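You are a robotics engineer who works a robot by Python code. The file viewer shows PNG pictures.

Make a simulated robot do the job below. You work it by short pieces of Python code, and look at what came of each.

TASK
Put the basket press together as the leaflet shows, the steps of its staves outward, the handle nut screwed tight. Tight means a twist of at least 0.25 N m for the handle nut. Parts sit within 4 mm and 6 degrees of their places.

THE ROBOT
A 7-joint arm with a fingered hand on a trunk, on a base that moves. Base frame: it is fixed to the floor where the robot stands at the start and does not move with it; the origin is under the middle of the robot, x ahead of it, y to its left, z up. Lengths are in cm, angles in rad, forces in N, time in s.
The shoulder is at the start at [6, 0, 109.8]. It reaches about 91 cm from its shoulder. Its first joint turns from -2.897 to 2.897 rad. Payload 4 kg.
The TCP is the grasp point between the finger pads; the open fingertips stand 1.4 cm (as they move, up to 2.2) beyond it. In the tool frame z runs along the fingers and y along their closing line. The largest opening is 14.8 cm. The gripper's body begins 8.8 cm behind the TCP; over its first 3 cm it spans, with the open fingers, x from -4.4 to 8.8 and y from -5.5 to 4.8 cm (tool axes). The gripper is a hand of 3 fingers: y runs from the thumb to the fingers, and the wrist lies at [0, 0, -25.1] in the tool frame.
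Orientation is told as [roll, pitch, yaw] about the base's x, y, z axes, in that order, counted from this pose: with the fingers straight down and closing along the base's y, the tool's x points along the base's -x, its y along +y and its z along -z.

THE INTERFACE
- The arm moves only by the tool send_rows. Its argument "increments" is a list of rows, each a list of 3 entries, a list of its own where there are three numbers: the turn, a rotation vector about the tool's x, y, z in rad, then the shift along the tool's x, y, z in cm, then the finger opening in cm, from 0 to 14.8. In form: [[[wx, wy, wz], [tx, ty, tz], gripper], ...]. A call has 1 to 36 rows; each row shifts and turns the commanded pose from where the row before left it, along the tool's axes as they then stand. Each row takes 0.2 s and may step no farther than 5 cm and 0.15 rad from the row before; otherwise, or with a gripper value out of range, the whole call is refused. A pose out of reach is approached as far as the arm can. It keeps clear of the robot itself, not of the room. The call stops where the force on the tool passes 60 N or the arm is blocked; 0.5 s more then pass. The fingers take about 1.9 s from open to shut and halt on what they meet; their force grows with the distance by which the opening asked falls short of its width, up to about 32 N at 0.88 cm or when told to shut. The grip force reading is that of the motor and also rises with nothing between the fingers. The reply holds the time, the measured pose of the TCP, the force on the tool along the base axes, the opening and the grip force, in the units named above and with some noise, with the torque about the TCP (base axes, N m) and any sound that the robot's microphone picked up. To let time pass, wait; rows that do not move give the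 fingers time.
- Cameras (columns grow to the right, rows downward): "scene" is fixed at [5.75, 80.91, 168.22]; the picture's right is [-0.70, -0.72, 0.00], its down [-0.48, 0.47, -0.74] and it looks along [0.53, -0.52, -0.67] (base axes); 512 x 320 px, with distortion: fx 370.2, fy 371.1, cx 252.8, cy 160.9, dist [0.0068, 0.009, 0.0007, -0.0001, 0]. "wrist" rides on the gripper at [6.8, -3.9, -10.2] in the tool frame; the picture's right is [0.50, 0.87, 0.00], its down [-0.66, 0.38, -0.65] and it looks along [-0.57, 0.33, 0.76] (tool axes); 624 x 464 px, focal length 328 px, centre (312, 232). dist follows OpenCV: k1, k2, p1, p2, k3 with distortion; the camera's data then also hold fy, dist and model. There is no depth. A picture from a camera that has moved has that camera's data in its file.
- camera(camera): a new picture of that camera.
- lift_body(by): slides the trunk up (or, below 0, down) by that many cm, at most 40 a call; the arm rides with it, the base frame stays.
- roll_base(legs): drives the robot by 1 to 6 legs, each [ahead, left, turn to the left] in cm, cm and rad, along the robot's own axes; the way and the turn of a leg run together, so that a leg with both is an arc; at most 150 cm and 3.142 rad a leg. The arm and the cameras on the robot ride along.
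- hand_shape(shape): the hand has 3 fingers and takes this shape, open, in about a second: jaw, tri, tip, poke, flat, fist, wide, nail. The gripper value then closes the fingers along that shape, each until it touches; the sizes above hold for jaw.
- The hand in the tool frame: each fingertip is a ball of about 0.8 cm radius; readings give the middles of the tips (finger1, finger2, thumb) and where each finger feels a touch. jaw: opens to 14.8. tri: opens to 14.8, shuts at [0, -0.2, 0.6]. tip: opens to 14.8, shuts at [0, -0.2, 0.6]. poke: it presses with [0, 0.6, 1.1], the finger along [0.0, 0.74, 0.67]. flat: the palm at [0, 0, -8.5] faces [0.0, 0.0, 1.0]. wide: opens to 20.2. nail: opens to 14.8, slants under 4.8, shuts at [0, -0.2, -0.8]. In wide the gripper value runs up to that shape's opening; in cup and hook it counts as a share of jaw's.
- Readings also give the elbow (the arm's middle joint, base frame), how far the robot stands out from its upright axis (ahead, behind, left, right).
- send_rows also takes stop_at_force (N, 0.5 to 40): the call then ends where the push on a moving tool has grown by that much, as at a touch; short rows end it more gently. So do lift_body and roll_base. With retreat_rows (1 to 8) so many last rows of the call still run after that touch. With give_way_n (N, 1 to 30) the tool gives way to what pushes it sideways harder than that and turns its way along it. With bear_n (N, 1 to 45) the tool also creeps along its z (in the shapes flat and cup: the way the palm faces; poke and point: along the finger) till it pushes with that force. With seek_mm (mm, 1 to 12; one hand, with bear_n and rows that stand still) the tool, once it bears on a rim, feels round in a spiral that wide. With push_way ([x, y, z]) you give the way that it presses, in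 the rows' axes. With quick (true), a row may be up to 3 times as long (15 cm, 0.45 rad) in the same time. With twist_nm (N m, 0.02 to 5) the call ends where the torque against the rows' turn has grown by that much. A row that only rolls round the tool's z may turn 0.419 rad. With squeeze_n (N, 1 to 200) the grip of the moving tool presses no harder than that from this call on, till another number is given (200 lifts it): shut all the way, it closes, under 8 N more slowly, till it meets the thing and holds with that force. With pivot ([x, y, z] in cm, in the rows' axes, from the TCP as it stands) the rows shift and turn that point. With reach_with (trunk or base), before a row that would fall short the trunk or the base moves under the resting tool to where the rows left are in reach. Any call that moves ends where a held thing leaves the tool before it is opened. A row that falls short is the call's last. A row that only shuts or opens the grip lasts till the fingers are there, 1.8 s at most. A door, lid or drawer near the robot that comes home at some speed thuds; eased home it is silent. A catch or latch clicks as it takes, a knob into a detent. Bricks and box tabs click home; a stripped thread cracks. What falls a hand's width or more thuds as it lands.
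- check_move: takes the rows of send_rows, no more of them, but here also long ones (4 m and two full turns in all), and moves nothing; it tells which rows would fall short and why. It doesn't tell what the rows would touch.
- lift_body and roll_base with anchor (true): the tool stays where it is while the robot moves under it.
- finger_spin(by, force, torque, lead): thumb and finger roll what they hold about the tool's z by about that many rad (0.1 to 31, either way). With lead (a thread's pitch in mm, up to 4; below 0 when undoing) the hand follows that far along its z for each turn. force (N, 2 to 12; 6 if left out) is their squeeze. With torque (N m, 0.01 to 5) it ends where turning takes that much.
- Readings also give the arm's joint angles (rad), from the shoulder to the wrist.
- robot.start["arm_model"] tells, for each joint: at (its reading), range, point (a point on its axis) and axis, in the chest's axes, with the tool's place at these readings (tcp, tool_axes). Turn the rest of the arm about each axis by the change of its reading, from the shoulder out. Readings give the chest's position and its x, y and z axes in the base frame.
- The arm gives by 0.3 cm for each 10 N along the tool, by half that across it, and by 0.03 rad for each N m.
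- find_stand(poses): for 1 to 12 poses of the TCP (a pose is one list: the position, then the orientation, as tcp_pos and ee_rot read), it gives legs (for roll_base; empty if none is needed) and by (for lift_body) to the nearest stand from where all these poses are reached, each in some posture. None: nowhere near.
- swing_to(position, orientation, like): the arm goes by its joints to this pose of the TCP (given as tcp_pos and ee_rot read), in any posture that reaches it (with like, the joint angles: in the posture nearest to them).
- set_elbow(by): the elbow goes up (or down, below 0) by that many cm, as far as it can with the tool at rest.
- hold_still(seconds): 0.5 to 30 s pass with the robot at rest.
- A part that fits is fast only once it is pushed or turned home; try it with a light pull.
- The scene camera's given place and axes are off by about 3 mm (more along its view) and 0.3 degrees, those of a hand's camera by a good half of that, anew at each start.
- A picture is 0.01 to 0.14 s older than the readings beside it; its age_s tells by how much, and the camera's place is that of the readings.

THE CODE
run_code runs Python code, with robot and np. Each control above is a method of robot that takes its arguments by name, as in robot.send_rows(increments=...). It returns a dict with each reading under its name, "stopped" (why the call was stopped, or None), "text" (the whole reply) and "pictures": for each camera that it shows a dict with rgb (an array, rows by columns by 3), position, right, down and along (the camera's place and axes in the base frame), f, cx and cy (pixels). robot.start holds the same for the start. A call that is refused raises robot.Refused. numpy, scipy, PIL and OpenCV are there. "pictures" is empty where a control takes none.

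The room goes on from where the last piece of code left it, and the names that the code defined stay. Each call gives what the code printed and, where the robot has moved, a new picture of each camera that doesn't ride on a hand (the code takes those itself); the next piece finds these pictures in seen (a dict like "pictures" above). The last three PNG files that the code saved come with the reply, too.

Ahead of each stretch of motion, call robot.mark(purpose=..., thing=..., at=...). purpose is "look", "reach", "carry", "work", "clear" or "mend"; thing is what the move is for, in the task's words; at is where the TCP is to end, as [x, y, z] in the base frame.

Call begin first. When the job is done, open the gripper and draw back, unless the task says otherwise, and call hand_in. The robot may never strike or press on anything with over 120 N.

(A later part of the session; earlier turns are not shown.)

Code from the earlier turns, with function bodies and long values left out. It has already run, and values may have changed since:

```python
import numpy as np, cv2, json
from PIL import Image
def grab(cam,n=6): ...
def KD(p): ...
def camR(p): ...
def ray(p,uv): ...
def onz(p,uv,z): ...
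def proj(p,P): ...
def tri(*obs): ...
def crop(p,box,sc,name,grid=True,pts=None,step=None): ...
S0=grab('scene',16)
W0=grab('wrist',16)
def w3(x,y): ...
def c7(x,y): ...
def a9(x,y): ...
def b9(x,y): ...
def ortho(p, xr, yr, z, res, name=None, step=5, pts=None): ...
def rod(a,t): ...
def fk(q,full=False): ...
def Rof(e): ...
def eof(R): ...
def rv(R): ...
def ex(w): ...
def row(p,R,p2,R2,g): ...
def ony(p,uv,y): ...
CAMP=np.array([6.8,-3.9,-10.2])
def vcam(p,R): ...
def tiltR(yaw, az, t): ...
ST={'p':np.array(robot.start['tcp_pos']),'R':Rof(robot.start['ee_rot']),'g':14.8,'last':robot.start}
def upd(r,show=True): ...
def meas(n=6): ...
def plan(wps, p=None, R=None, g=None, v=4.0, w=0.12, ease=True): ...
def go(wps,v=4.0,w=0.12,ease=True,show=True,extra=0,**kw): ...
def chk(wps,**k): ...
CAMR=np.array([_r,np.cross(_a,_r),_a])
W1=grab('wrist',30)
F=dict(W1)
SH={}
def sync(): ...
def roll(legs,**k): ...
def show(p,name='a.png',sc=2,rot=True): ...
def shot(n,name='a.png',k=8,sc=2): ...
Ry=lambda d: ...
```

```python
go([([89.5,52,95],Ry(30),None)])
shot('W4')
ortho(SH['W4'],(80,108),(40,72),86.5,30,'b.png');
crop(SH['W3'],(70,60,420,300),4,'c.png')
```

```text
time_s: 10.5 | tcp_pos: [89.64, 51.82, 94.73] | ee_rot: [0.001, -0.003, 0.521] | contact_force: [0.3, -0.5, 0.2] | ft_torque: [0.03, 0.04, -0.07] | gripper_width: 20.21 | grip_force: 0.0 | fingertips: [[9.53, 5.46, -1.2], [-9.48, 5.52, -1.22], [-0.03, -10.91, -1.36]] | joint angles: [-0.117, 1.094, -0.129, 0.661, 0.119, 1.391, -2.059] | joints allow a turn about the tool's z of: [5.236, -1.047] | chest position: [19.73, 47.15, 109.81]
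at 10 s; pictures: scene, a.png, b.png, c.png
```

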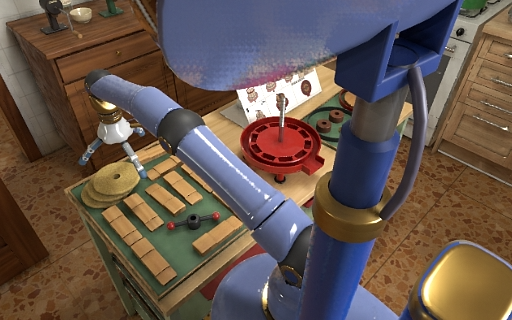

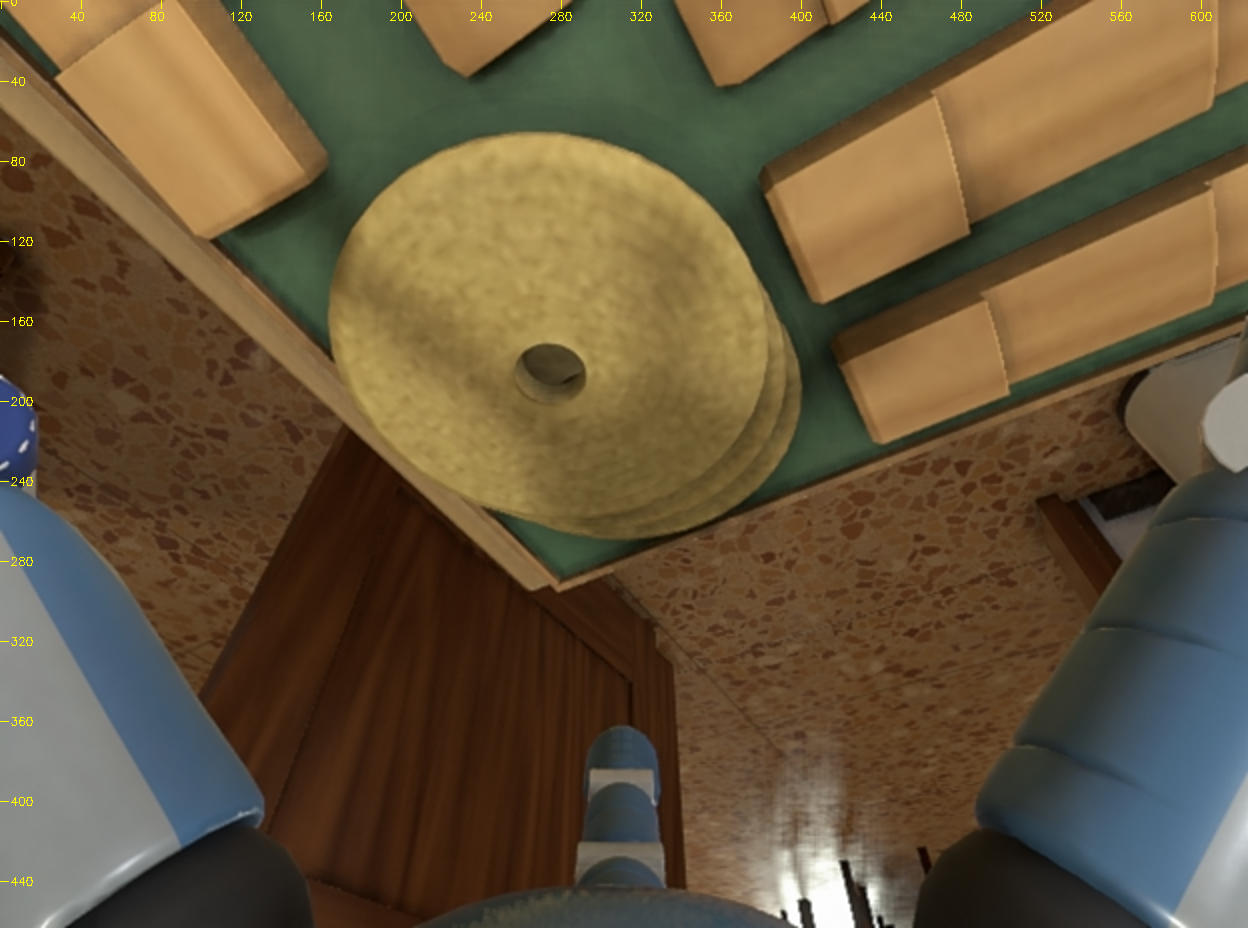

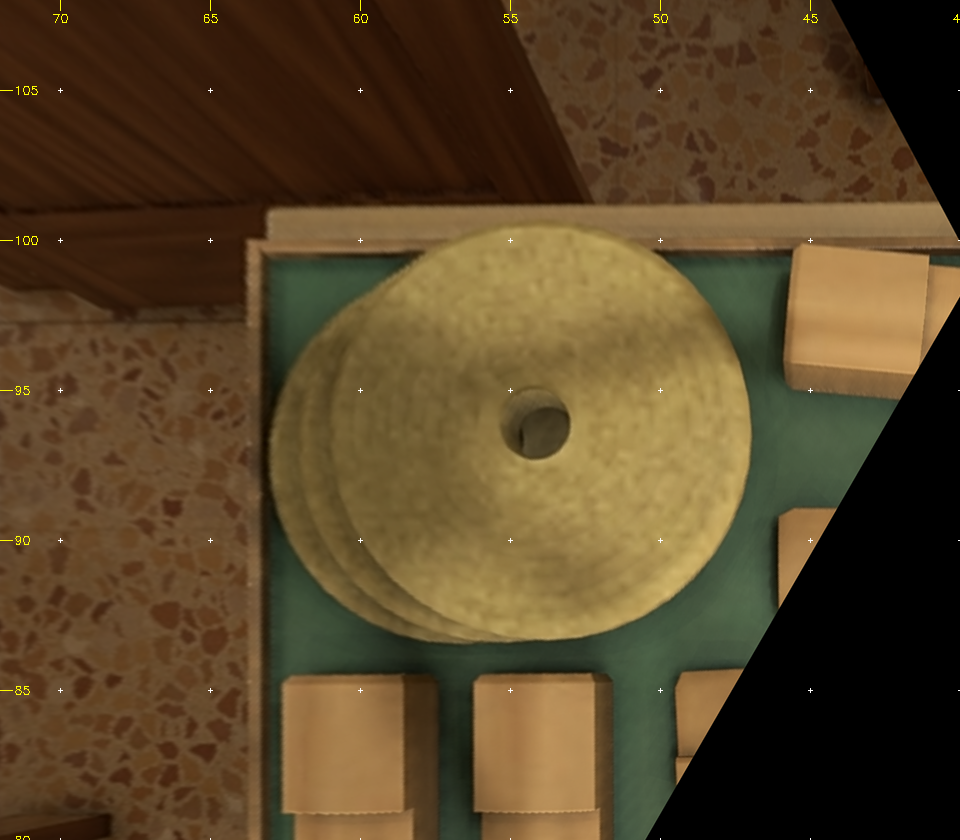

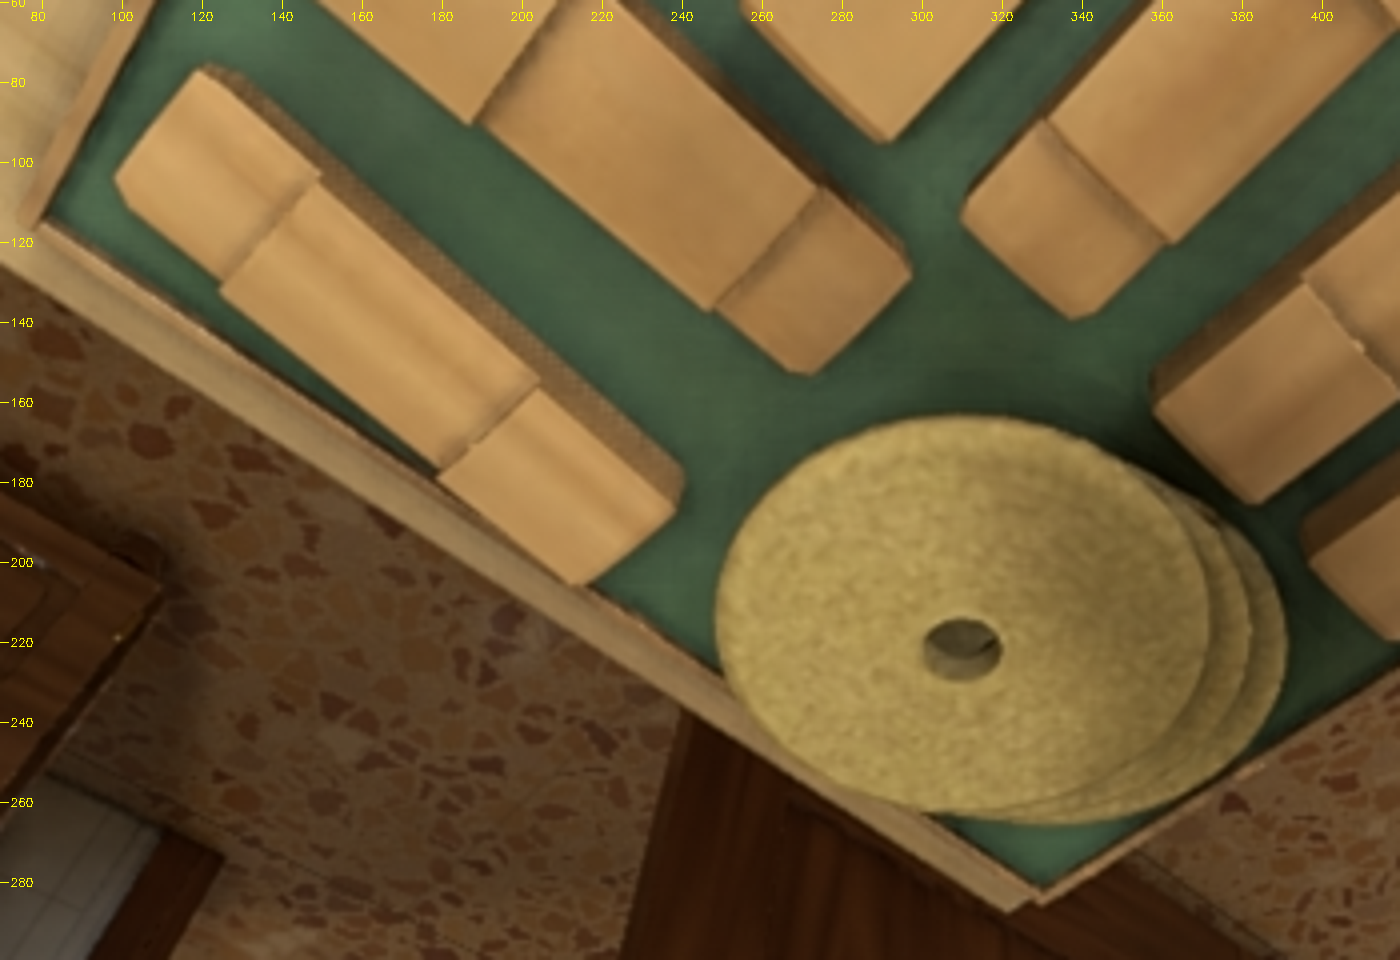

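```python
from scipy.optimize import least_squares
for n in ('W3','W4'):
    c=SH[n];R=camR(c).T@CAMR;print(n,(c['position']-R@CAMP).round(2),eof(R).round(4),c['tcp'][2],c['tcp'][3])
r=ST['last'];p,R=fk(np.array(r['joint angles']));print(p+r['chest position'],r['chest axes'],r['robot x, y, heading'])
for i in range(3):
    r=robot.camera(camera='wrist');print({k:v for k,v in r.items() if k not in('pictures','text')})
crop(SH['W4'],(0,0,312,232),4.5,'a.png');crop(SH['W4'],(312,0,624,232),4.5,'b.png');crop(SH['W3'],(290,0,624,232),4.5,'c.png')
```

```text
W3 [ 82.32  42.97 105.88] [-0.0006 -0.0027  0.2621] [82.08, 42.84, 105.94] [0.002, -0.001, 0.26]
W4 [89.75 51.86 94.58] [0.0021 0.0007 0.5225] [89.64, 51.82, 94.73] [0.001, -0.003, 0.521]
[89.57217133 52.03585725 94.77906943] [[1.0, -0.0028, -0.0002], [0.0028, 1.0, -0.0001], [0.0002, 0.0001, 1.0]] [19.42, 47.15, -0.005]
{'stopped': None, 'taken': ''}
{'stopped': None, 'taken': ''}
{'stopped': None, 'taken': ''}
at 10 s; pictures: a.png, b.png, c.png
```

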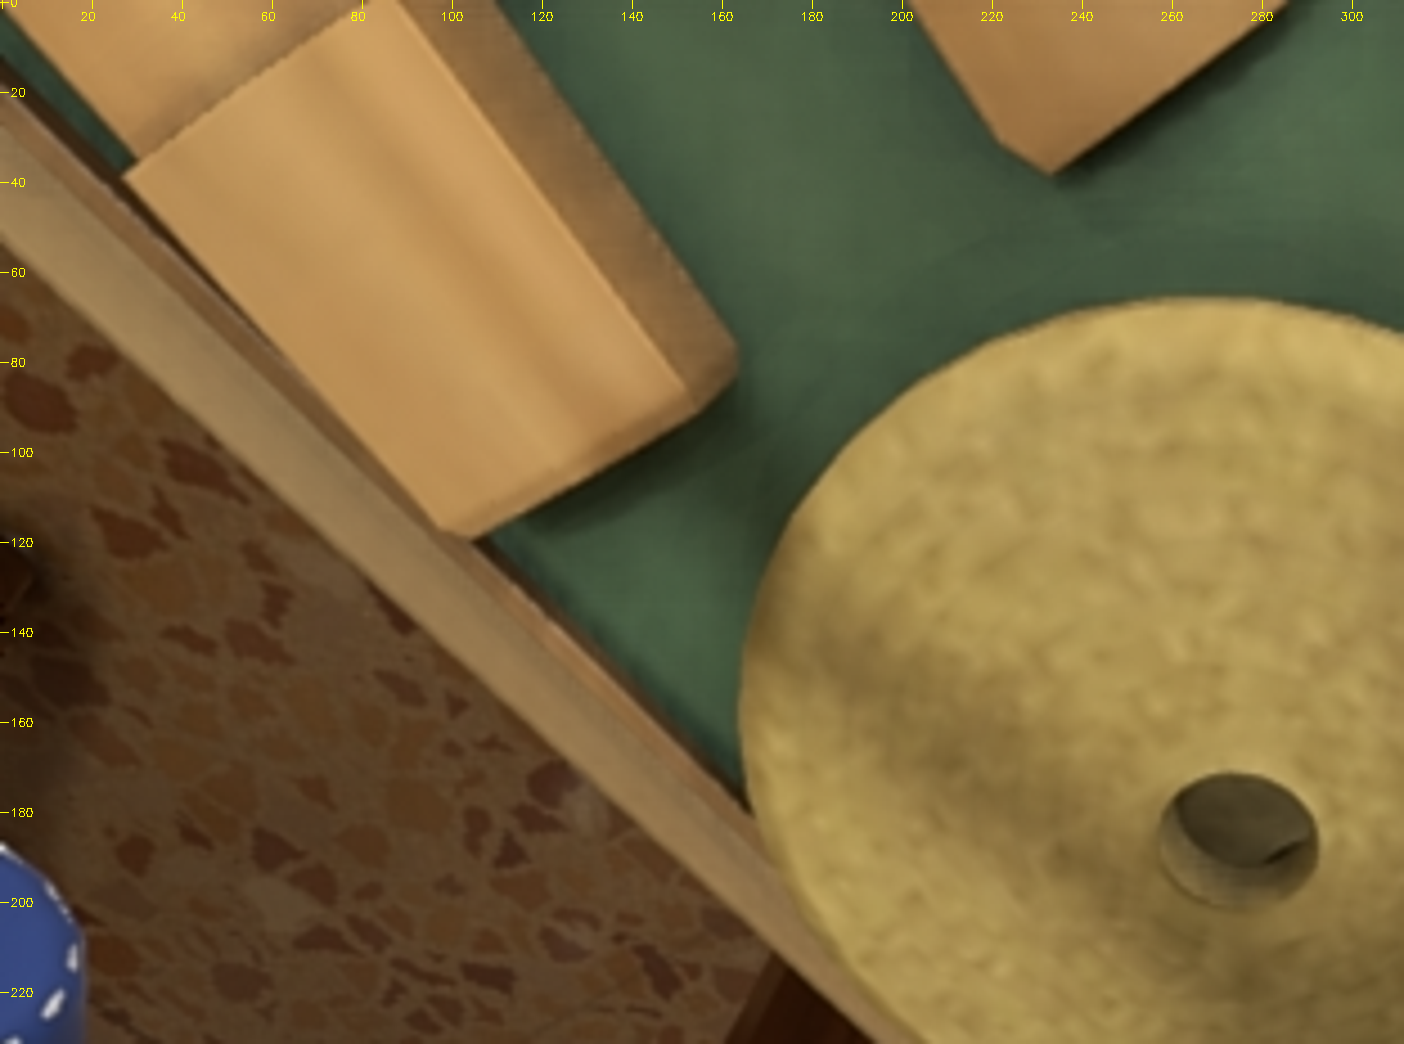

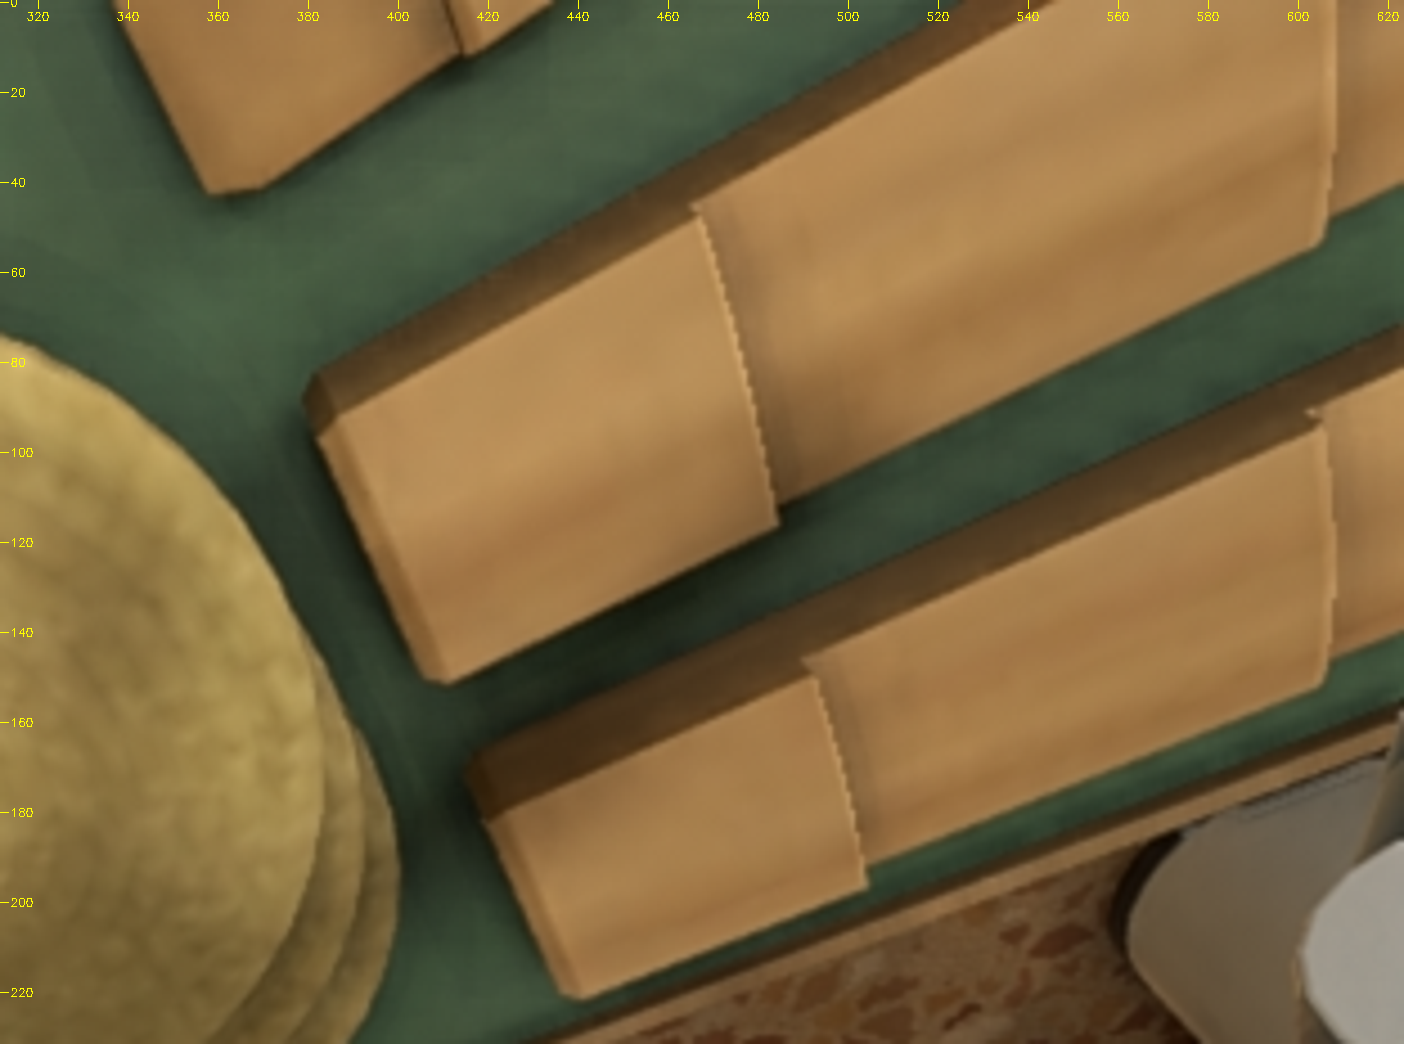

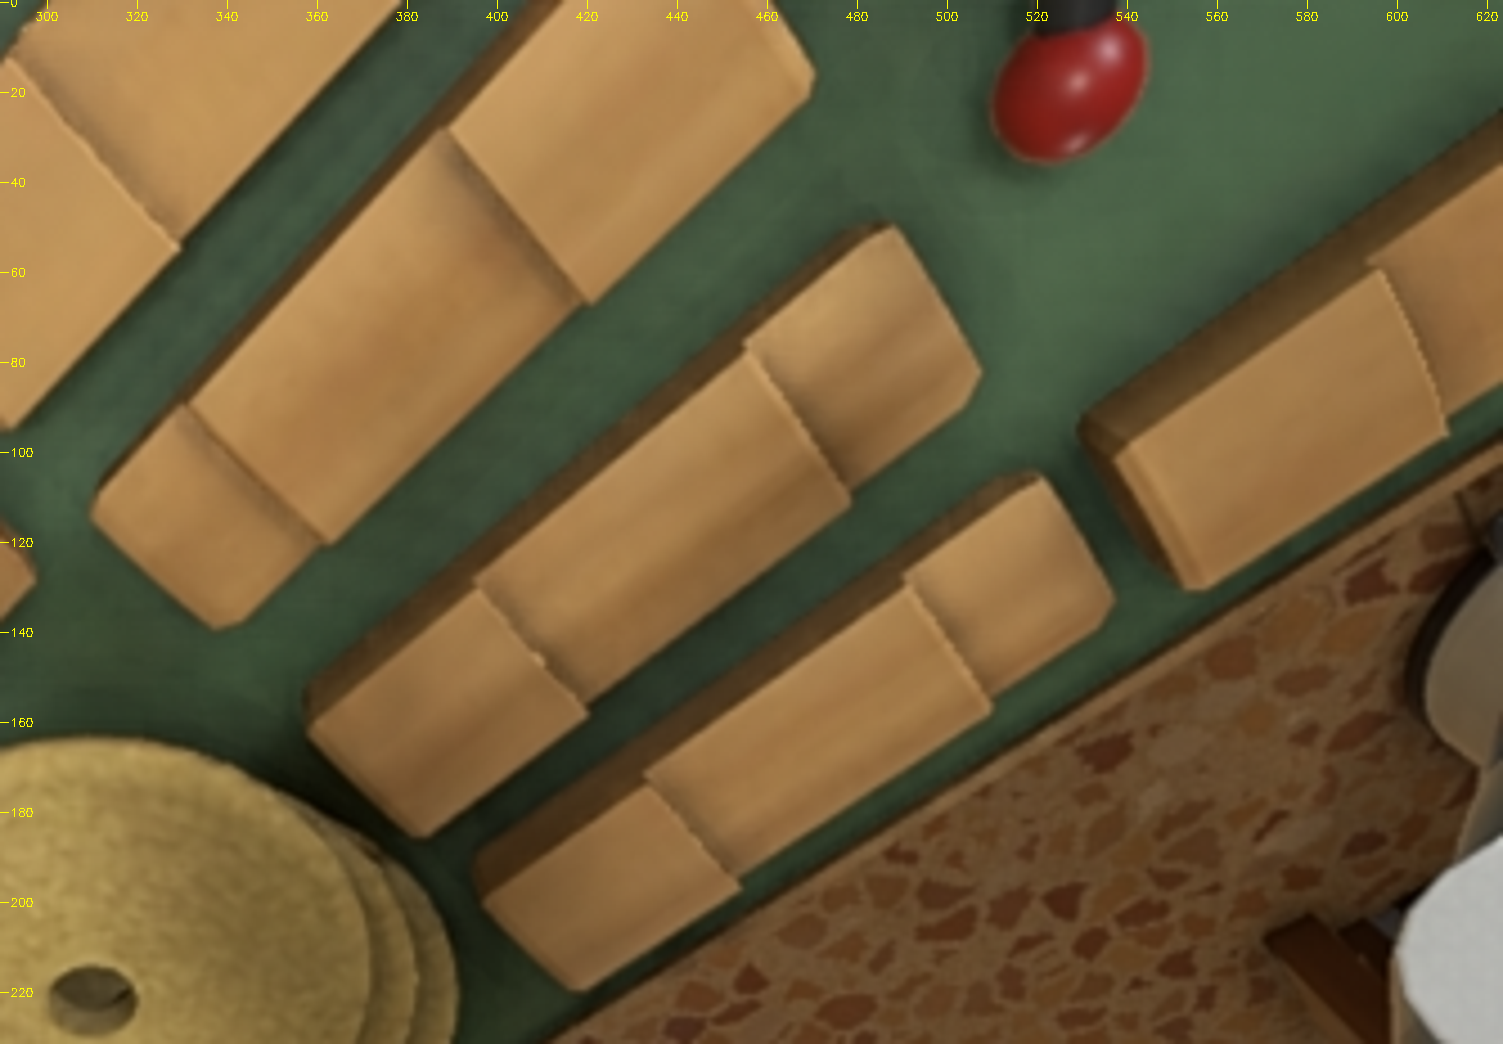

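```python
from scipy.sparse import lil_matrix
SH['S0']=S0
def px(x,y,o=(0,0),sc=1): return (o[0]+x/sc-.5,o[1]+y/sc-.5)
MAN={}
def add(n,**o): MAN.setdefault(n,{}).update(o)
c3=lambda x,y:px(x,y,(290,0),4.5);d3=lambda x,y:px(x,y,(70,60),4);b4=lambda x,y:px(x,y,(312,0),4.5);a4=lambda x,y:px(x,y,(0,0),4.5)
add('B1r',W3=c3(478,588),W4=b4(703,218),S0=a9(752,650));add('B1l',W3=c3(588,715),W4=b4(779,524),S0=a9(650,718))
add('B2l',W3=c3(851,501),W4=b4(1322,243))
add('A1r',W3=c3(648,785),W4=b4(817,679),S0=a9(562,765));add('A1l',W3=c3(741,887),W4=b4(868,887),S0=a9(448,835))
add('A2r',W3=c3(910,586),W4=b4(1324,430));add('A2l',W3=c3(992,709),W4=b4(1326,682))
add('hole',W3=d3(962,650),W4=a4(1239,841),S0=a9(509,418),W0=w3(1070,820))
add('F1',W3=d3(437,480),W4=a4(122,177))
add('tc',W3=d3(1040,903),W4=px(561,590,sc=2))
add('washer',S0=c7(805,421),W0=w3(351,209));add('blk1',S0=c7(659,372),W0=w3(395,355));add('blk2',S0=c7(748,304),W0=w3(223,300))
add('ball',S0=b9(775,412),W0=w3(1241,596))
f1=lambda x,y:(623-(x/2.5-.5),463-(y/2.5-.5))
add('plate',S0=c7(941,152),W1=f1(1450,1095))
add('ltl',S0=(222.5,53.8),W1=f1(413,490),W2=(623-(1096/2-.5),463-(452/2-.5)))
add('lbr',S0=(321.3,90),W1=f1(1120,905))
sift=cv2.SIFT_create(contrastThreshold=.015);FE={}
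def feats(n):
    if n not in FE:
        g=cv2.resize(cv2.cvtColor(SH[n]['rgb'],cv2.COLOR_RGB2GRAY),None,fx=2,fy=2,interpolation=cv2.INTER_CUBIC)
        k,d=sift.detectAndCompute(g,None);FE[n]=(np.array([q.pt for q in k])/2-.375,d)
    return FE[n]
MT={}
def match(a,b):
    if (a,b) in MT: return MT[(a,b)]
    (ka,da),(kb,db)=feats(a),feats(b);out=[]
    for m,n in cv2.BFMatcher().knnMatch(da,db,k=2):
        if m.distance<.7*n.distance:
            ua,ub=ka[m.queryIdx],kb[m.trainIdx]
            if np.linalg.norm(ua-ub)<4: continue
            X,e=tri((SH[a],ua),(SH[b],ub))
            if not(-15<X[2]<200) or (X-SH[a]['position'])@SH[a]['along']<5 or (X-SH[b]['position'])@SH[b]['along']<5: continue
            if max(np.linalg.norm(proj(SH[a],X)[0]-ua),np.linalg.norm(proj(SH[b],X)[0]-ub))<3.5: out.append({a:ua,b:ub})
    MT[(a,b)]=out;return out
ns=['W0','W1','W2','W3','W4','S0']
for i,a in enumerate(ns):
    for b in ns[i+1:]: print(a,b,len(match(a,b)),end='; ')
print()
for k,o in MAN.items(): print(k,tri(*[(SH[n],u) for n,u in o.items()]), tri(*[(SH[n],u) for n,u in o.items() if n!='S0']) if len([n for n in o if n!='S0'])>1 else '')
```

```text
W0 W1 85; W0 W2 43; W0 W3 9; W0 W4 0; W0 S0 9; W1 W2 160; W1 W3 74; W1 W4 25; W1 S0 12; W2 W3 89; W2 W4 127; W2 S0 31; W3 W4 779; W3 S0 8; W4 S0 1; 
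B1r (array([80.78, 52.75, 85.68]), [0.31, 0.19, 0.45]) (array([80.59, 52.83, 85.07]), [0.04, 0.04])
B1l (array([80.7 , 56.84, 85.71]), [0.18, 0.14, 0.22]) (array([80.58, 57.09, 85.15]), [0.07, 0.07])
B2l (array([73.87, 57.18, 84.47]), [0.03, 0.03]) (array([73.87, 57.18, 84.47]), [0.03, 0.03])
A1r (array([80.77, 59.66, 85.56]), [0.26, 0.28, 0.51]) (array([80.58, 59.69, 85.19]), [0.06, 0.06])
A1l (array([80.7 , 63.74, 85.64]), [0.25, 0.24, 0.42]) (array([80.52, 64.1 , 85.01]), [0.06, 0.06])
A2r (array([73.83, 59.83, 84.5 ]), [0.06, 0.06]) (array([73.83, 59.83, 84.5 ]), [0.06, 0.06])
A2l (array([73.84, 64.03, 84.58]), [0.06, 0.06]) (array([73.84, 64.03, 84.58]), [0.06, 0.06])
hole (array([93.8 , 53.95, 87.18]), [0.16, 0.25, 0.84, 0.48]) (array([93.81, 54.15, 86.68]), [0.1, 0.09, 0.05])
F1 (array([100.66,  40.71,  85.1 ]), [0.08, 0.08]) (array([100.66,  40.71,  85.1 ]), [0.08, 0.08])
tc (array([101.82,  66.24,  84.13]), [0.16, 0.16]) (array([101.82,  66.24,  84.13]), [0.16, 0.16])
washer (array([ 60.62, -20.34,  84.09]), [0.62, 0.62]) 
blk1 (array([ 67.17, -15.75,  86.12]), [0.67, 0.67]) 
blk2 (array([ 67.66, -24.25,  86.1 ]), [0.69, 0.69]) 
ball (array([61.81, 40.99, 85.49]), [0.48, 0.48]) 
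plate (array([ 65.54, -38.31,  91.29]), [0.36, 0.36]) 
ltl (array([ 98.83,   5.11, 108.95]), [1.04, 0.36, 0.7]) (array([ 98.58,   5.3 , 108.52]), [0.19, 0.19])
lbr (array([ 83.24, -35.57,  84.74]), [0.74, 0.74])
at 10 s; pictures: none, as the robot has not moved
```

```python
CAL={'m':np.zeros(6),'s':np.zeros(6)};DS={}
def nominal(n):
    c=SH[n]
    if n.startswith('S'): return np.array(c['position'],float),camR(c)
    A=camR(c);R=A.T@CAMR;p=c['position']-R@CAMP
    if 'tcp' in c:
        R2=Rof(c['tcp'][3]);R=R@ex(rv(R.T@R2)/2);p=(p+np.array(c['tcp'][2]))/2
    return p,R
def mkcam(n,nom,m,s,d):
    p,R=nom
    if n.startswith('S'): return p+s[:3],ex(s[3:])@R
    p=p+d[:3];R=ex(d[3:])@R
    return p+R@(CAMP+m[:3]),ex(m[3:])@CAMR@R.T
def C(n):
    pos,A=mkcam(n,nominal(n),CAL['m'],CAL['s'],DS.get(n,np.zeros(6)))
    c=dict(SH[n]);c.update(position=pos,right=A[0],down=A[1],along=A[2]);return c
def BA(ns,pairs=None,maxn=60,extra=None):
    tr=[(o,1.5) for o in [{n:u for n,u in o.items() if n in ns} for o in MAN.values()] if len(o)>1]
    rs=np.random.RandomState(0)
    for i,a in enumerate(ns):
        for b in ns[i+1:]:
            if pairs is not None and (a,b) not in pairs: continue
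            m=match(a,b)
            if len(m)>=8: tr+=[(m[j],1.) for j in rs.permutation(len(m))[:maxn]]
    nom={n:nominal(n) for n in ns};X0=np.array([tri(*[(C(n),u) for n,u in o.items()])[0] for o,_ in tr])
    oc=[];op=[];ou=[];ow=[]
    for j,(o,w) in enumerate(tr):
        for n,u in o.items():
            K,D=KD(SH[n]);oc.append(ns.index(n));op.append(j);ou.append(cv2.undistortPoints(np.array([[u]],float),K,D)[0,0]);ow.append(w*K[0,0]/.4)
    oc,op,ou,ow=map(np.array,(oc,op,ou,ow));nc=12+6*len(ns)
    sig=np.r_[[.17]*3,[.003]*3,[.35]*3,[.005]*3,([.07]*3+[.0012]*3)*len(ns)]
    x=np.r_[CAL['m'],CAL['s'],np.concatenate([DS.get(n,np.zeros(6)) for n in ns])];X=X0.copy()
    def res(x,X):
        cs=[mkcam(n,nom[n],x[:6],x[6:12],x[12+6*i:18+6*i]) for i,n in enumerate(ns)]
        P=np.array([c[0] for c in cs])[oc];A=np.array([c[1] for c in cs])[oc]
        Q=np.einsum('nij,nj->ni',A,X[op]-P);return (Q[:,:2]/Q[:,2:]-ou)*ow[:,None]
    for it in range(12):
        r=res(x,X);w=1/np.sqrt(1+(r**2).sum(1)/2.)
        Jc=np.stack([(res(x+np.eye(nc)[k]*sig[k]*1e-2,X)-r)/(sig[k]*1e-2) for k in range(nc)],-1)*w[:,None,None]
        Jp=np.stack([(res(x,X+np.eye(3)[k]*1e-3)-r)/1e-3 for k in range(3)],-1)*w[:,None,None];rw=r*w[:,None]
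        H=np.einsum('nia,nib->ab',Jc,Jc,optimize=True)+np.diag(1/sig**2);g=np.einsum('nia,ni->a',Jc,rw)+x/sig**2
        V=np.zeros((len(X),3,3))+np.eye(3)*1e-4;W=np.zeros((len(X),nc,3));gp=np.zeros((len(X),3))
        np.add.at(V,op,np.einsum('nia,nib->nab',Jp,Jp));np.add.at(W,op,np.einsum('nia,nib->nab',Jc,Jp));np.add.at(gp,op,np.einsum('nia,ni->na',Jp,rw))
        Vi=np.linalg.inv(V);WV=W@Vi;S=H-np.einsum('nab,ncb->ac',WV,W,optimize=True)
        dx=-np.linalg.solve(S,g-np.einsum('nab,nb->a',WV,gp));X=X-np.einsum('nab,nb->na',Vi,gp+np.einsum('nab,a->nb',W,dx));x=x+dx
    CAL['m']=x[:6];CAL['s']=x[6:12]
    for i,n in enumerate(ns): DS[n]=x[12+6*i:18+6*i]
    sd=np.sqrt(np.diag(np.linalg.inv(S)))
    print('med res',np.median(np.linalg.norm(res(x,X),axis=1)).round(2),'mount',x[:6].round(4),sd[:6].round(4),'scene',x[6:12].round(4))
    for n in ns:
        if n[0]=='W': print(n,DS[n][:3].round(2),(DS[n][3:]*1e3).round(1),end='; ')
    print();return X
X=BA(ns)
print('floor z',np.median(X[abs(X[:,2])<8,2]))
def T(k): return tri(*[(C(n),u) for n,u in MAN[k].items()])
for k in MAN: print(k,T(k))
```

```text
med res 0.18 mount [-0.0092  0.1174  0.0807  0.0005  0.0023  0.003 ] [0.0697 0.092  0.1447 0.001  0.0011 0.001 ] scene [-0.1006  0.1788 -0.1558  0.0078 -0.0024  0.004 ]
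W0 [-0.01 -0.02 -0.03] [-0.4  0.5  0.1]; W1 [ 0.03  0.03 -0.06] [-0.   0.6 -0.4]; W2 [ 0.01 -0.02  0.09] [-0.9 -1.3 -0.4]; W3 [-0.06 -0.02 -0.01] [-0.4 -0.   0.3]; W4 [0.03 0.02 0.01] [0.5 0.6 0.1]; 
floor z -0.24010527005973123
B1r (array([80.55, 53.18, 84.49]), [0.08, 0.12, 0.19])
B1l (array([80.45, 57.36, 84.63]), [0.07, 0.04, 0.12])
B2l (array([73.7 , 57.41, 84.07]), [0.02, 0.02])
A1r (array([80.52, 60.22, 84.54]), [0.06, 0.1, 0.13])
A1l (array([80.44, 64.33, 84.72]), [0.02, 0.02, 0.01])
A2r (array([73.67, 60.09, 84.1 ]), [0.01, 0.01])
A2l (array([73.68, 64.32, 84.2 ]), [0.0, 0.0])
hole (array([93.9 , 54.31, 86.42]), [0.02, 0.02, 0.07, 0.04])
F1 (array([100.89,  40.73,  84.73]), [0.01, 0.01])
tc (array([101.36,  65.79,  84.63]), [0.06, 0.06])
washer (array([ 60.44, -20.26,  83.44]), [0.01, 0.01])
blk1 (array([ 66.93, -15.6 ,  85.54]), [0.05, 0.05])
blk2 (array([ 67.41, -24.11,  85.54]), [0.05, 0.05])
ball (array([61.55, 41.24, 84.84]), [0.01, 0.01])
plate (array([ 67.09, -41.68,  87.83]), [0.06, 0.06])
ltl (array([ 98.67,   5.2 , 108.6 ]), [0.12, 0.06, 0.07])
lbr (array([ 84.14, -36.79,  82.8 ]), [0.11, 0.11])
at 10 s; pictures: none, as the robot has not moved
```

```python
del MAN['tc']
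def circ(c,r,z,n=60): 
    a=np.linspace(0,2*np.pi,n,endpoint=False);return np.c_[c[0]+r*np.cos(a),c[1]+r*np.sin(a),np.full(n,z)]
def fitc(P):
    P=np.array(P)[:,:2];s=np.linalg.lstsq(np.c_[2*P,np.ones(len(P))],(P**2).sum(1),rcond=None)[0];r=np.sqrt(s[2]+s[0]**2+s[1]**2)
    return s[:2].round(2),round(r,2),round(float(np.std(np.linalg.norm(P-s[:2],axis=1))),2)
c=C('W4')
print(fitc([onz(c,u,86.42) for u in [a4(740,720),a4(800,510),a4(1000,332),a4(1215,297),b4(200,470),b4(322,720),b4(255,990),px(600,517,sc=2),px(400,455,sc=2)]]))
for z,u in ((85.22,[b4(362,790),b4(340,920),b4(290,1020),px(650,522,sc=2),px(700,500,sc=2)]),(84.02,[b4(401,870),b4(385,970),px(720,517,sc=2),px(640,539,sc=2),px(580,532,sc=2)])):
    print(z,fitc([onz(c,q,z) for q in u]))
im=[ortho(C(n),(83,105),(44,68),z,24,'a.png',pts=pp) for n,z,pp in (('W4',86.42,circ((93.9,54.3),7.05,0)),)]
ortho(C('W4'),(80,105),(44,68),84.02,30,'b.png');ortho(C('S0'),(80,105),(44,68),84.02,30,'c.png');
```

```text
(array([93.67, 54.12]), np.float64(7.05), 0.05)
85.22 (array([94.13, 55.67]), np.float64(7.58), 0.02)
84.02 (array([93.57, 58.93]), np.float64(6.74), 0.05)
at 10 s; pictures: a.png, b.png, c.png
```

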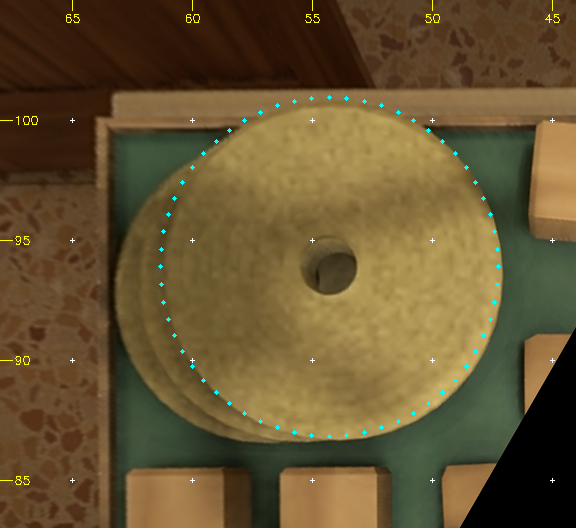

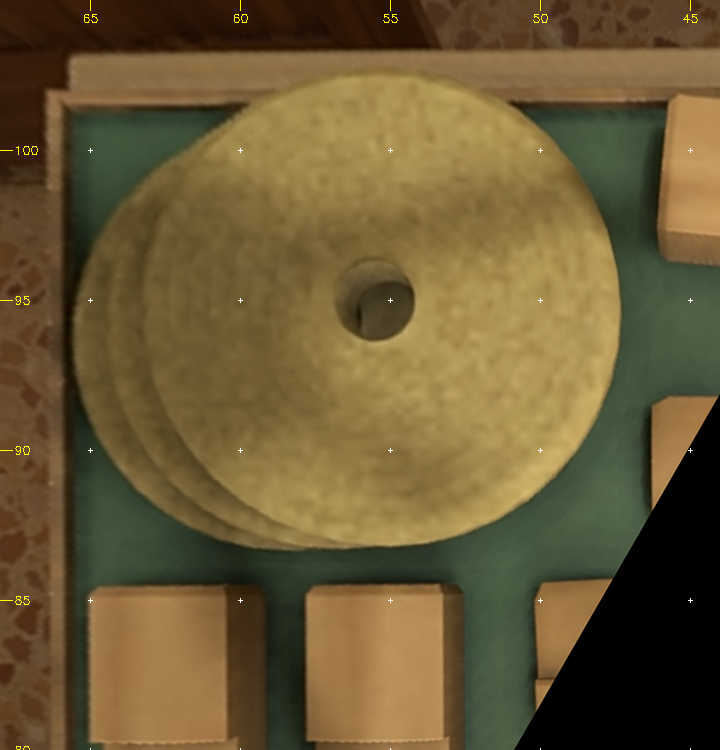

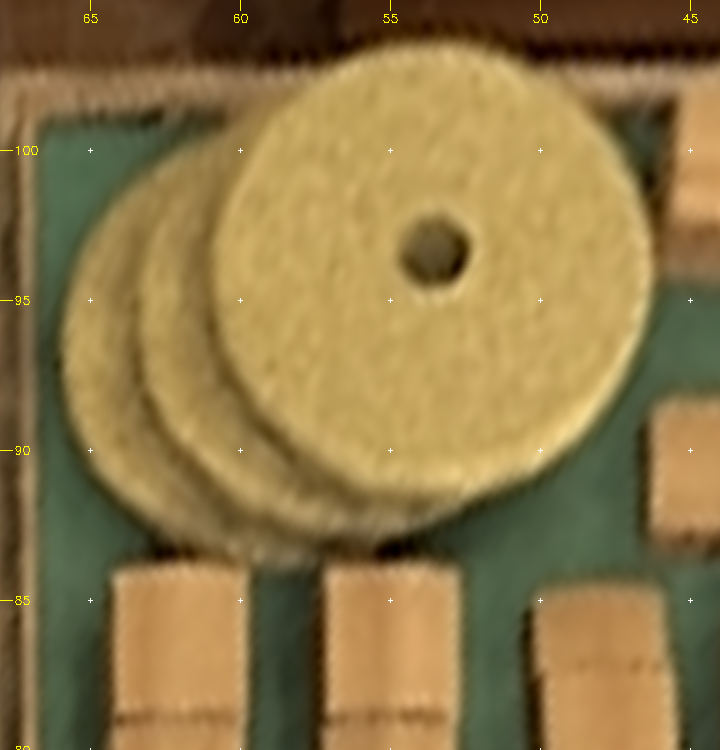

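```python
def tips(r=None):
    r=r or ST['last'];return (np.array(r['tcp_pos'])+np.array(r['fingertips'])@Rof(r['ee_rot']).T).round(2)
roll([[1.5,3,0]])
R1=tiltR(30,3,1.0)
chk([([93.3,54.1,88.8],R1,16.8)])
chk([([93.3,54.1,88.8],R1,16.8),([93.3,54.1,86.7],R1,16.8)])
```

```text
time_s: 11.7 | tcp_pos: [91.04, 54.79, 94.66] | ee_rot: [-0.006, -0.001, 0.523] | contact_force: [-0.4, 0.5, -0.7] | ft_torque: [-0.01, 0.0, -0.02] | gripper_width: 20.21 | grip_force: 0.0 | fingertips: [[9.53, 5.46, -1.2], [-9.48, 5.52, -1.22], [-0.03, -10.91, -1.36]] | joint angles: [-0.12, 1.091, -0.133, 0.668, 0.115, 1.384, -2.058] | chest position: [21.23, 50.25, 109.82]
[20.95, 50.27, -0.001] [76.6, 30.4, 32.6, 30.0]
3 every row is in reach
fingertips at the last pose, as now bent (base frame): [[82.3, 54.1, 89.8], [98.8, 63.6, 90.1], [98.7, 44.6, 90.2]]
4 every row is in reach
fingertips at the last pose, as now bent (base frame): [[82.3, 54.1, 87.7], [98.8, 63.6, 88.1], [98.7, 44.6, 88.1]]
at 12 s; pictures: scene
```

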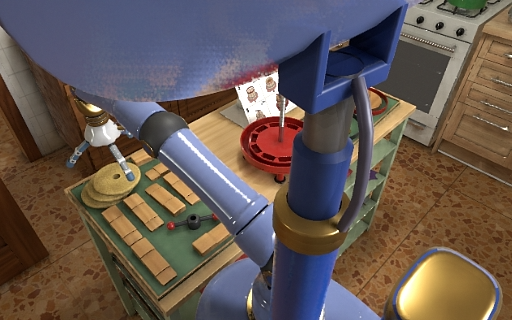

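```python
robot.mark(purpose='reach',thing='press mat',at=[93.3,54.1,86.8])
go([([93.3,54.1,88.3],R1,16.6)],v=2.5);print(tips())
shot('W5')
```

```text
time_s: 13.0 | tcp_pos: [93.36, 54.2, 88.51] | ee_rot: [-0.007, -0.016, 0.522] | contact_force: [0.8, 0.7, 0.5] | ft_torque: [0.02, 0.02, 0.0] | gripper_width: 16.66 | grip_force: 0.0 | fingertips: [[7.66, 4.43, 0.2], [-7.5, 4.43, 0.21], [0.01, -8.96, 0.13]] | joint angles: [-0.089, 1.281, -0.117, 0.482, 0.117, 1.365, -2.061] | joints allow a turn about the tool's z of: [5.236, -1.047] | chest position: [21.24, 50.24, 109.82]
[[84.52 54.22 88.16]
 [97.66 61.78 88.39]
 [97.82 46.43 88.44]]
at 13 s; pictures: scene, a.png
```

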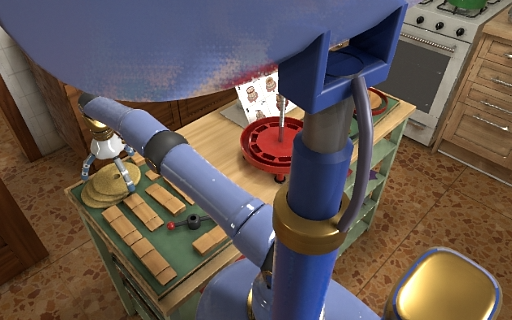

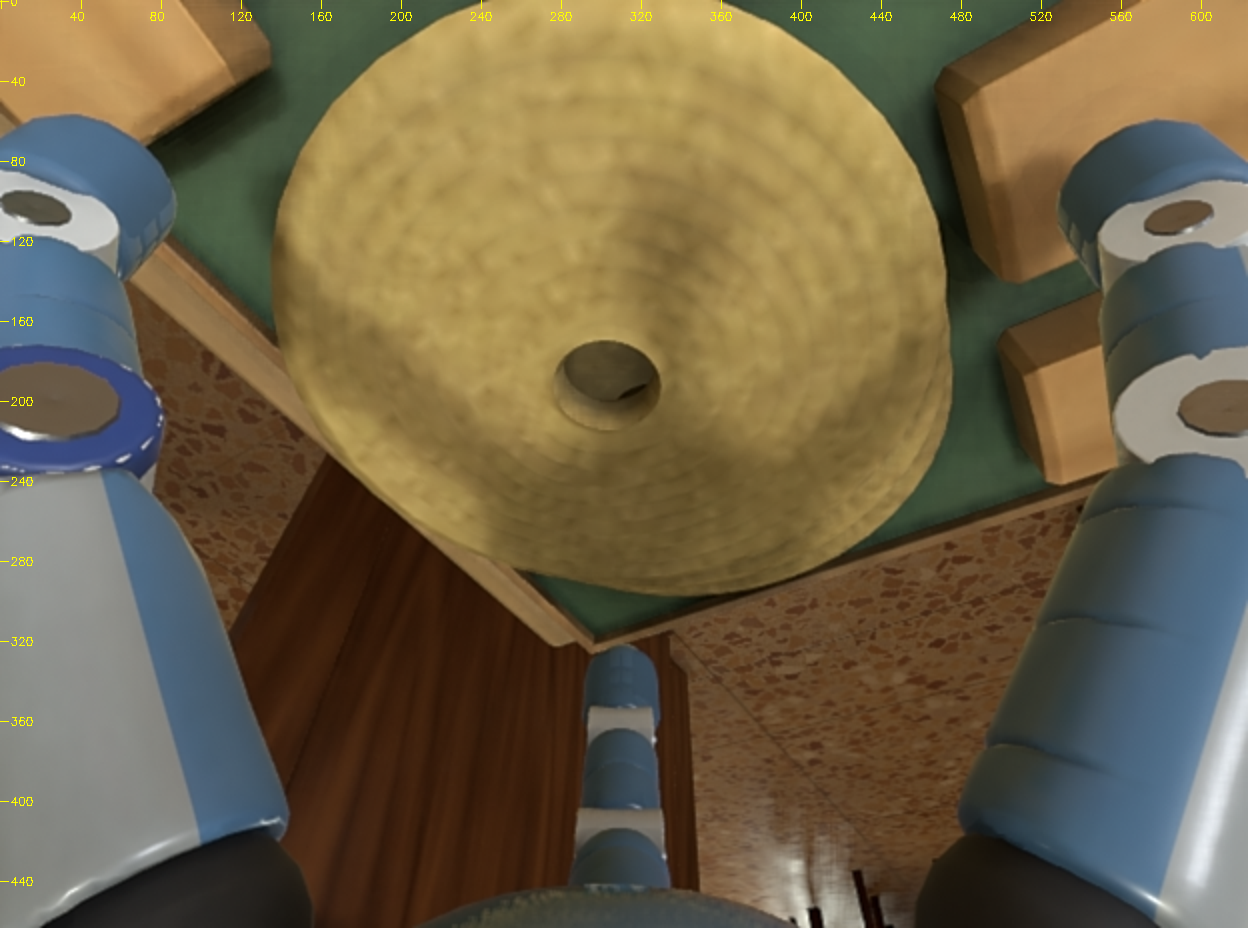

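```python
def est():
    r=ST['last'];p,R=meas(1);R2=Rof(r['ee_rot']);return (p+np.array(r['tcp_pos']))/2,R@ex(rv(R.T@R2)/2)
def corr(k=.6):
    p,R=est();ST['p']=ST['p']+k*(p-ST['p']);ST['R']=ST['R']@ex(k*rv(ST['R'].T@R))
def sync(): corr(1.)
def grip(g,n=1,show=True,**kw):
    r=upd(robot.send_rows(increments=[[[0,0,0],[0,0,0],g]]*n,**kw),show);ST['g']=g;return r
corr()
go([([93.4,54.1,86.6],R1,16.2)],v=1.0,stop_at_force=6)
grip(12.5,squeeze_n=10);print(tips())
shot('W6')
```

```text
time_s: 14.1 | tcp_pos: [93.43, 53.93, 86.47] | ee_rot: [-0.006, -0.015, 0.522] | contact_force: [-0.4, 0.0, -0.3] | ft_torque: [0.01, -0.01, 0.04] | gripper_width: 16.32 | grip_force: 0.0 | fingertips: [[7.68, 4.38, 0.23], [-7.7, 4.42, 0.18], [0.01, -8.96, 0.13]] | joint angles: [-0.087, 1.3, -0.113, 0.499, 0.115, 1.328, -2.065] | joints allow a turn about the tool's z of: [5.236, -1.047] | chest position: [21.24, 50.24, 109.82]
time_s: 15.2 | tcp_pos: [93.38, 54.03, 86.58] | ee_rot: [-0.007, -0.016, 0.521] | contact_force: [0.0, 0.5, 0.1] | mean force: [-0.11, 0.07, 0.07] | ft_torque: [-0.01, 0.06, -0.02] | gripper_width: 13.98 | grip_force: 9.6 | fingertips: [[6.19, 3.53, 0.71], [-6.63, 3.7, 0.67], [-0.01, -8.17, 0.52]] | touch: [[5.85, 3.17, 0.73], [-6.25, 3.47, 0.57], [-0.09, -7.7, 0.47]] | joint angles: [-0.086, 1.309, -0.113, 0.48, 0.115, 1.337, -2.065] | joints allow a turn about the tool's z of: [5.236, -1.047] | chest position: [21.24, 50.26, 109.82]
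[[86.27 54.01 85.75]
 [97.3  60.54 85.99]
 [97.46 46.95 86.12]]
at 15 s; pictures: scene, a.png
```

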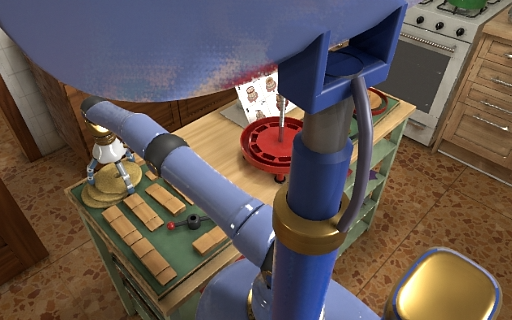

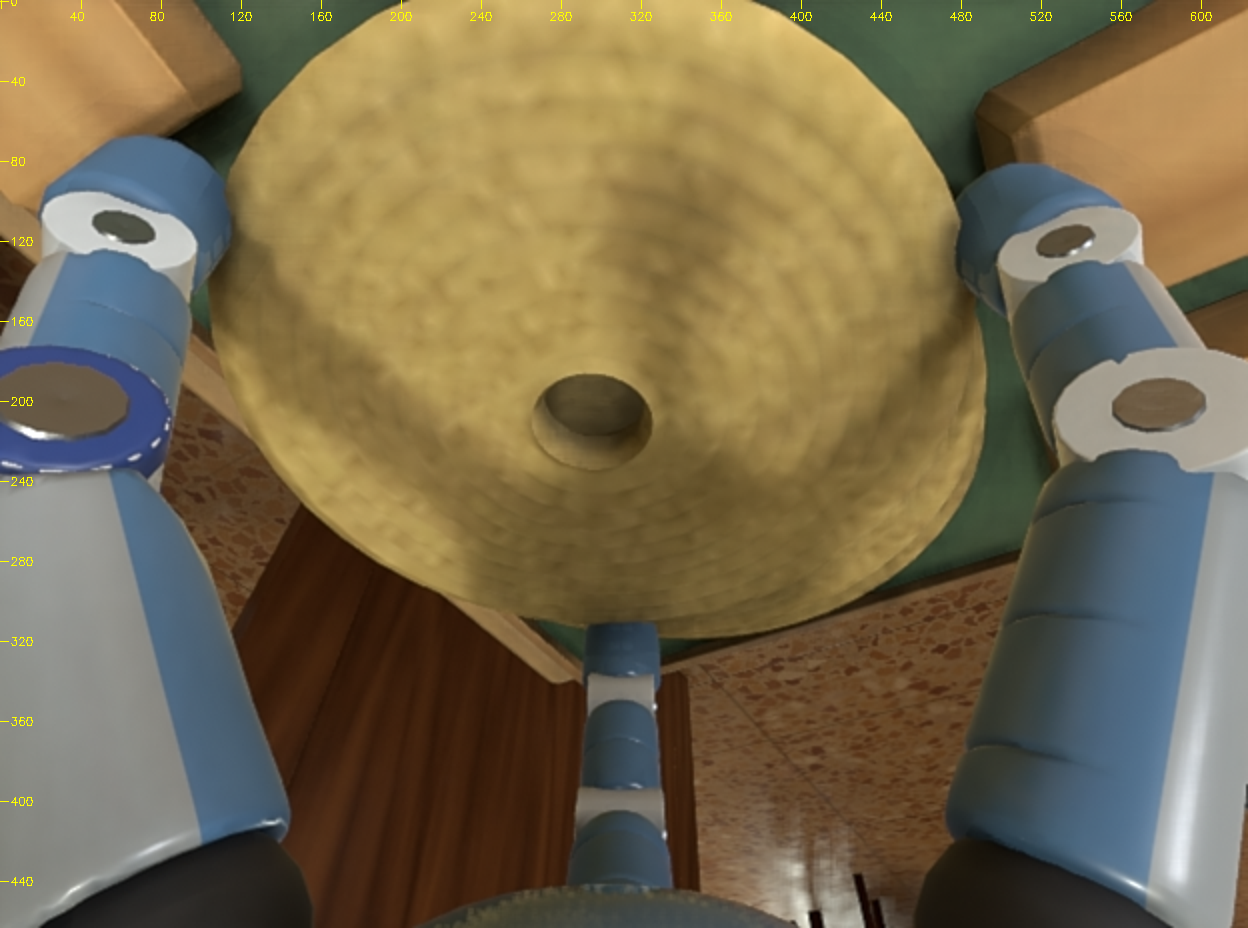

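```python
fc=lambda x,y:(623-(x/5.5-.5),463-(355+y/5.5-.5))
crop(S0,(272,90,294,145),16,'a.png',step=5)
print(tri((C('S0'),(282.9,97.8)),(C('W1'),fc(193,88))))
ortho(C('W1'),(54,82),(-6,22),90.3,30,'b.png');ortho(C('W0'),(54,82),(-6,22),90.3,30,'c.png');
```

```text
(array([ 68.06,   7.46, 106.2 ]), [0.03, 0.03])
at 15 s; pictures: a.png, b.png, c.png
```

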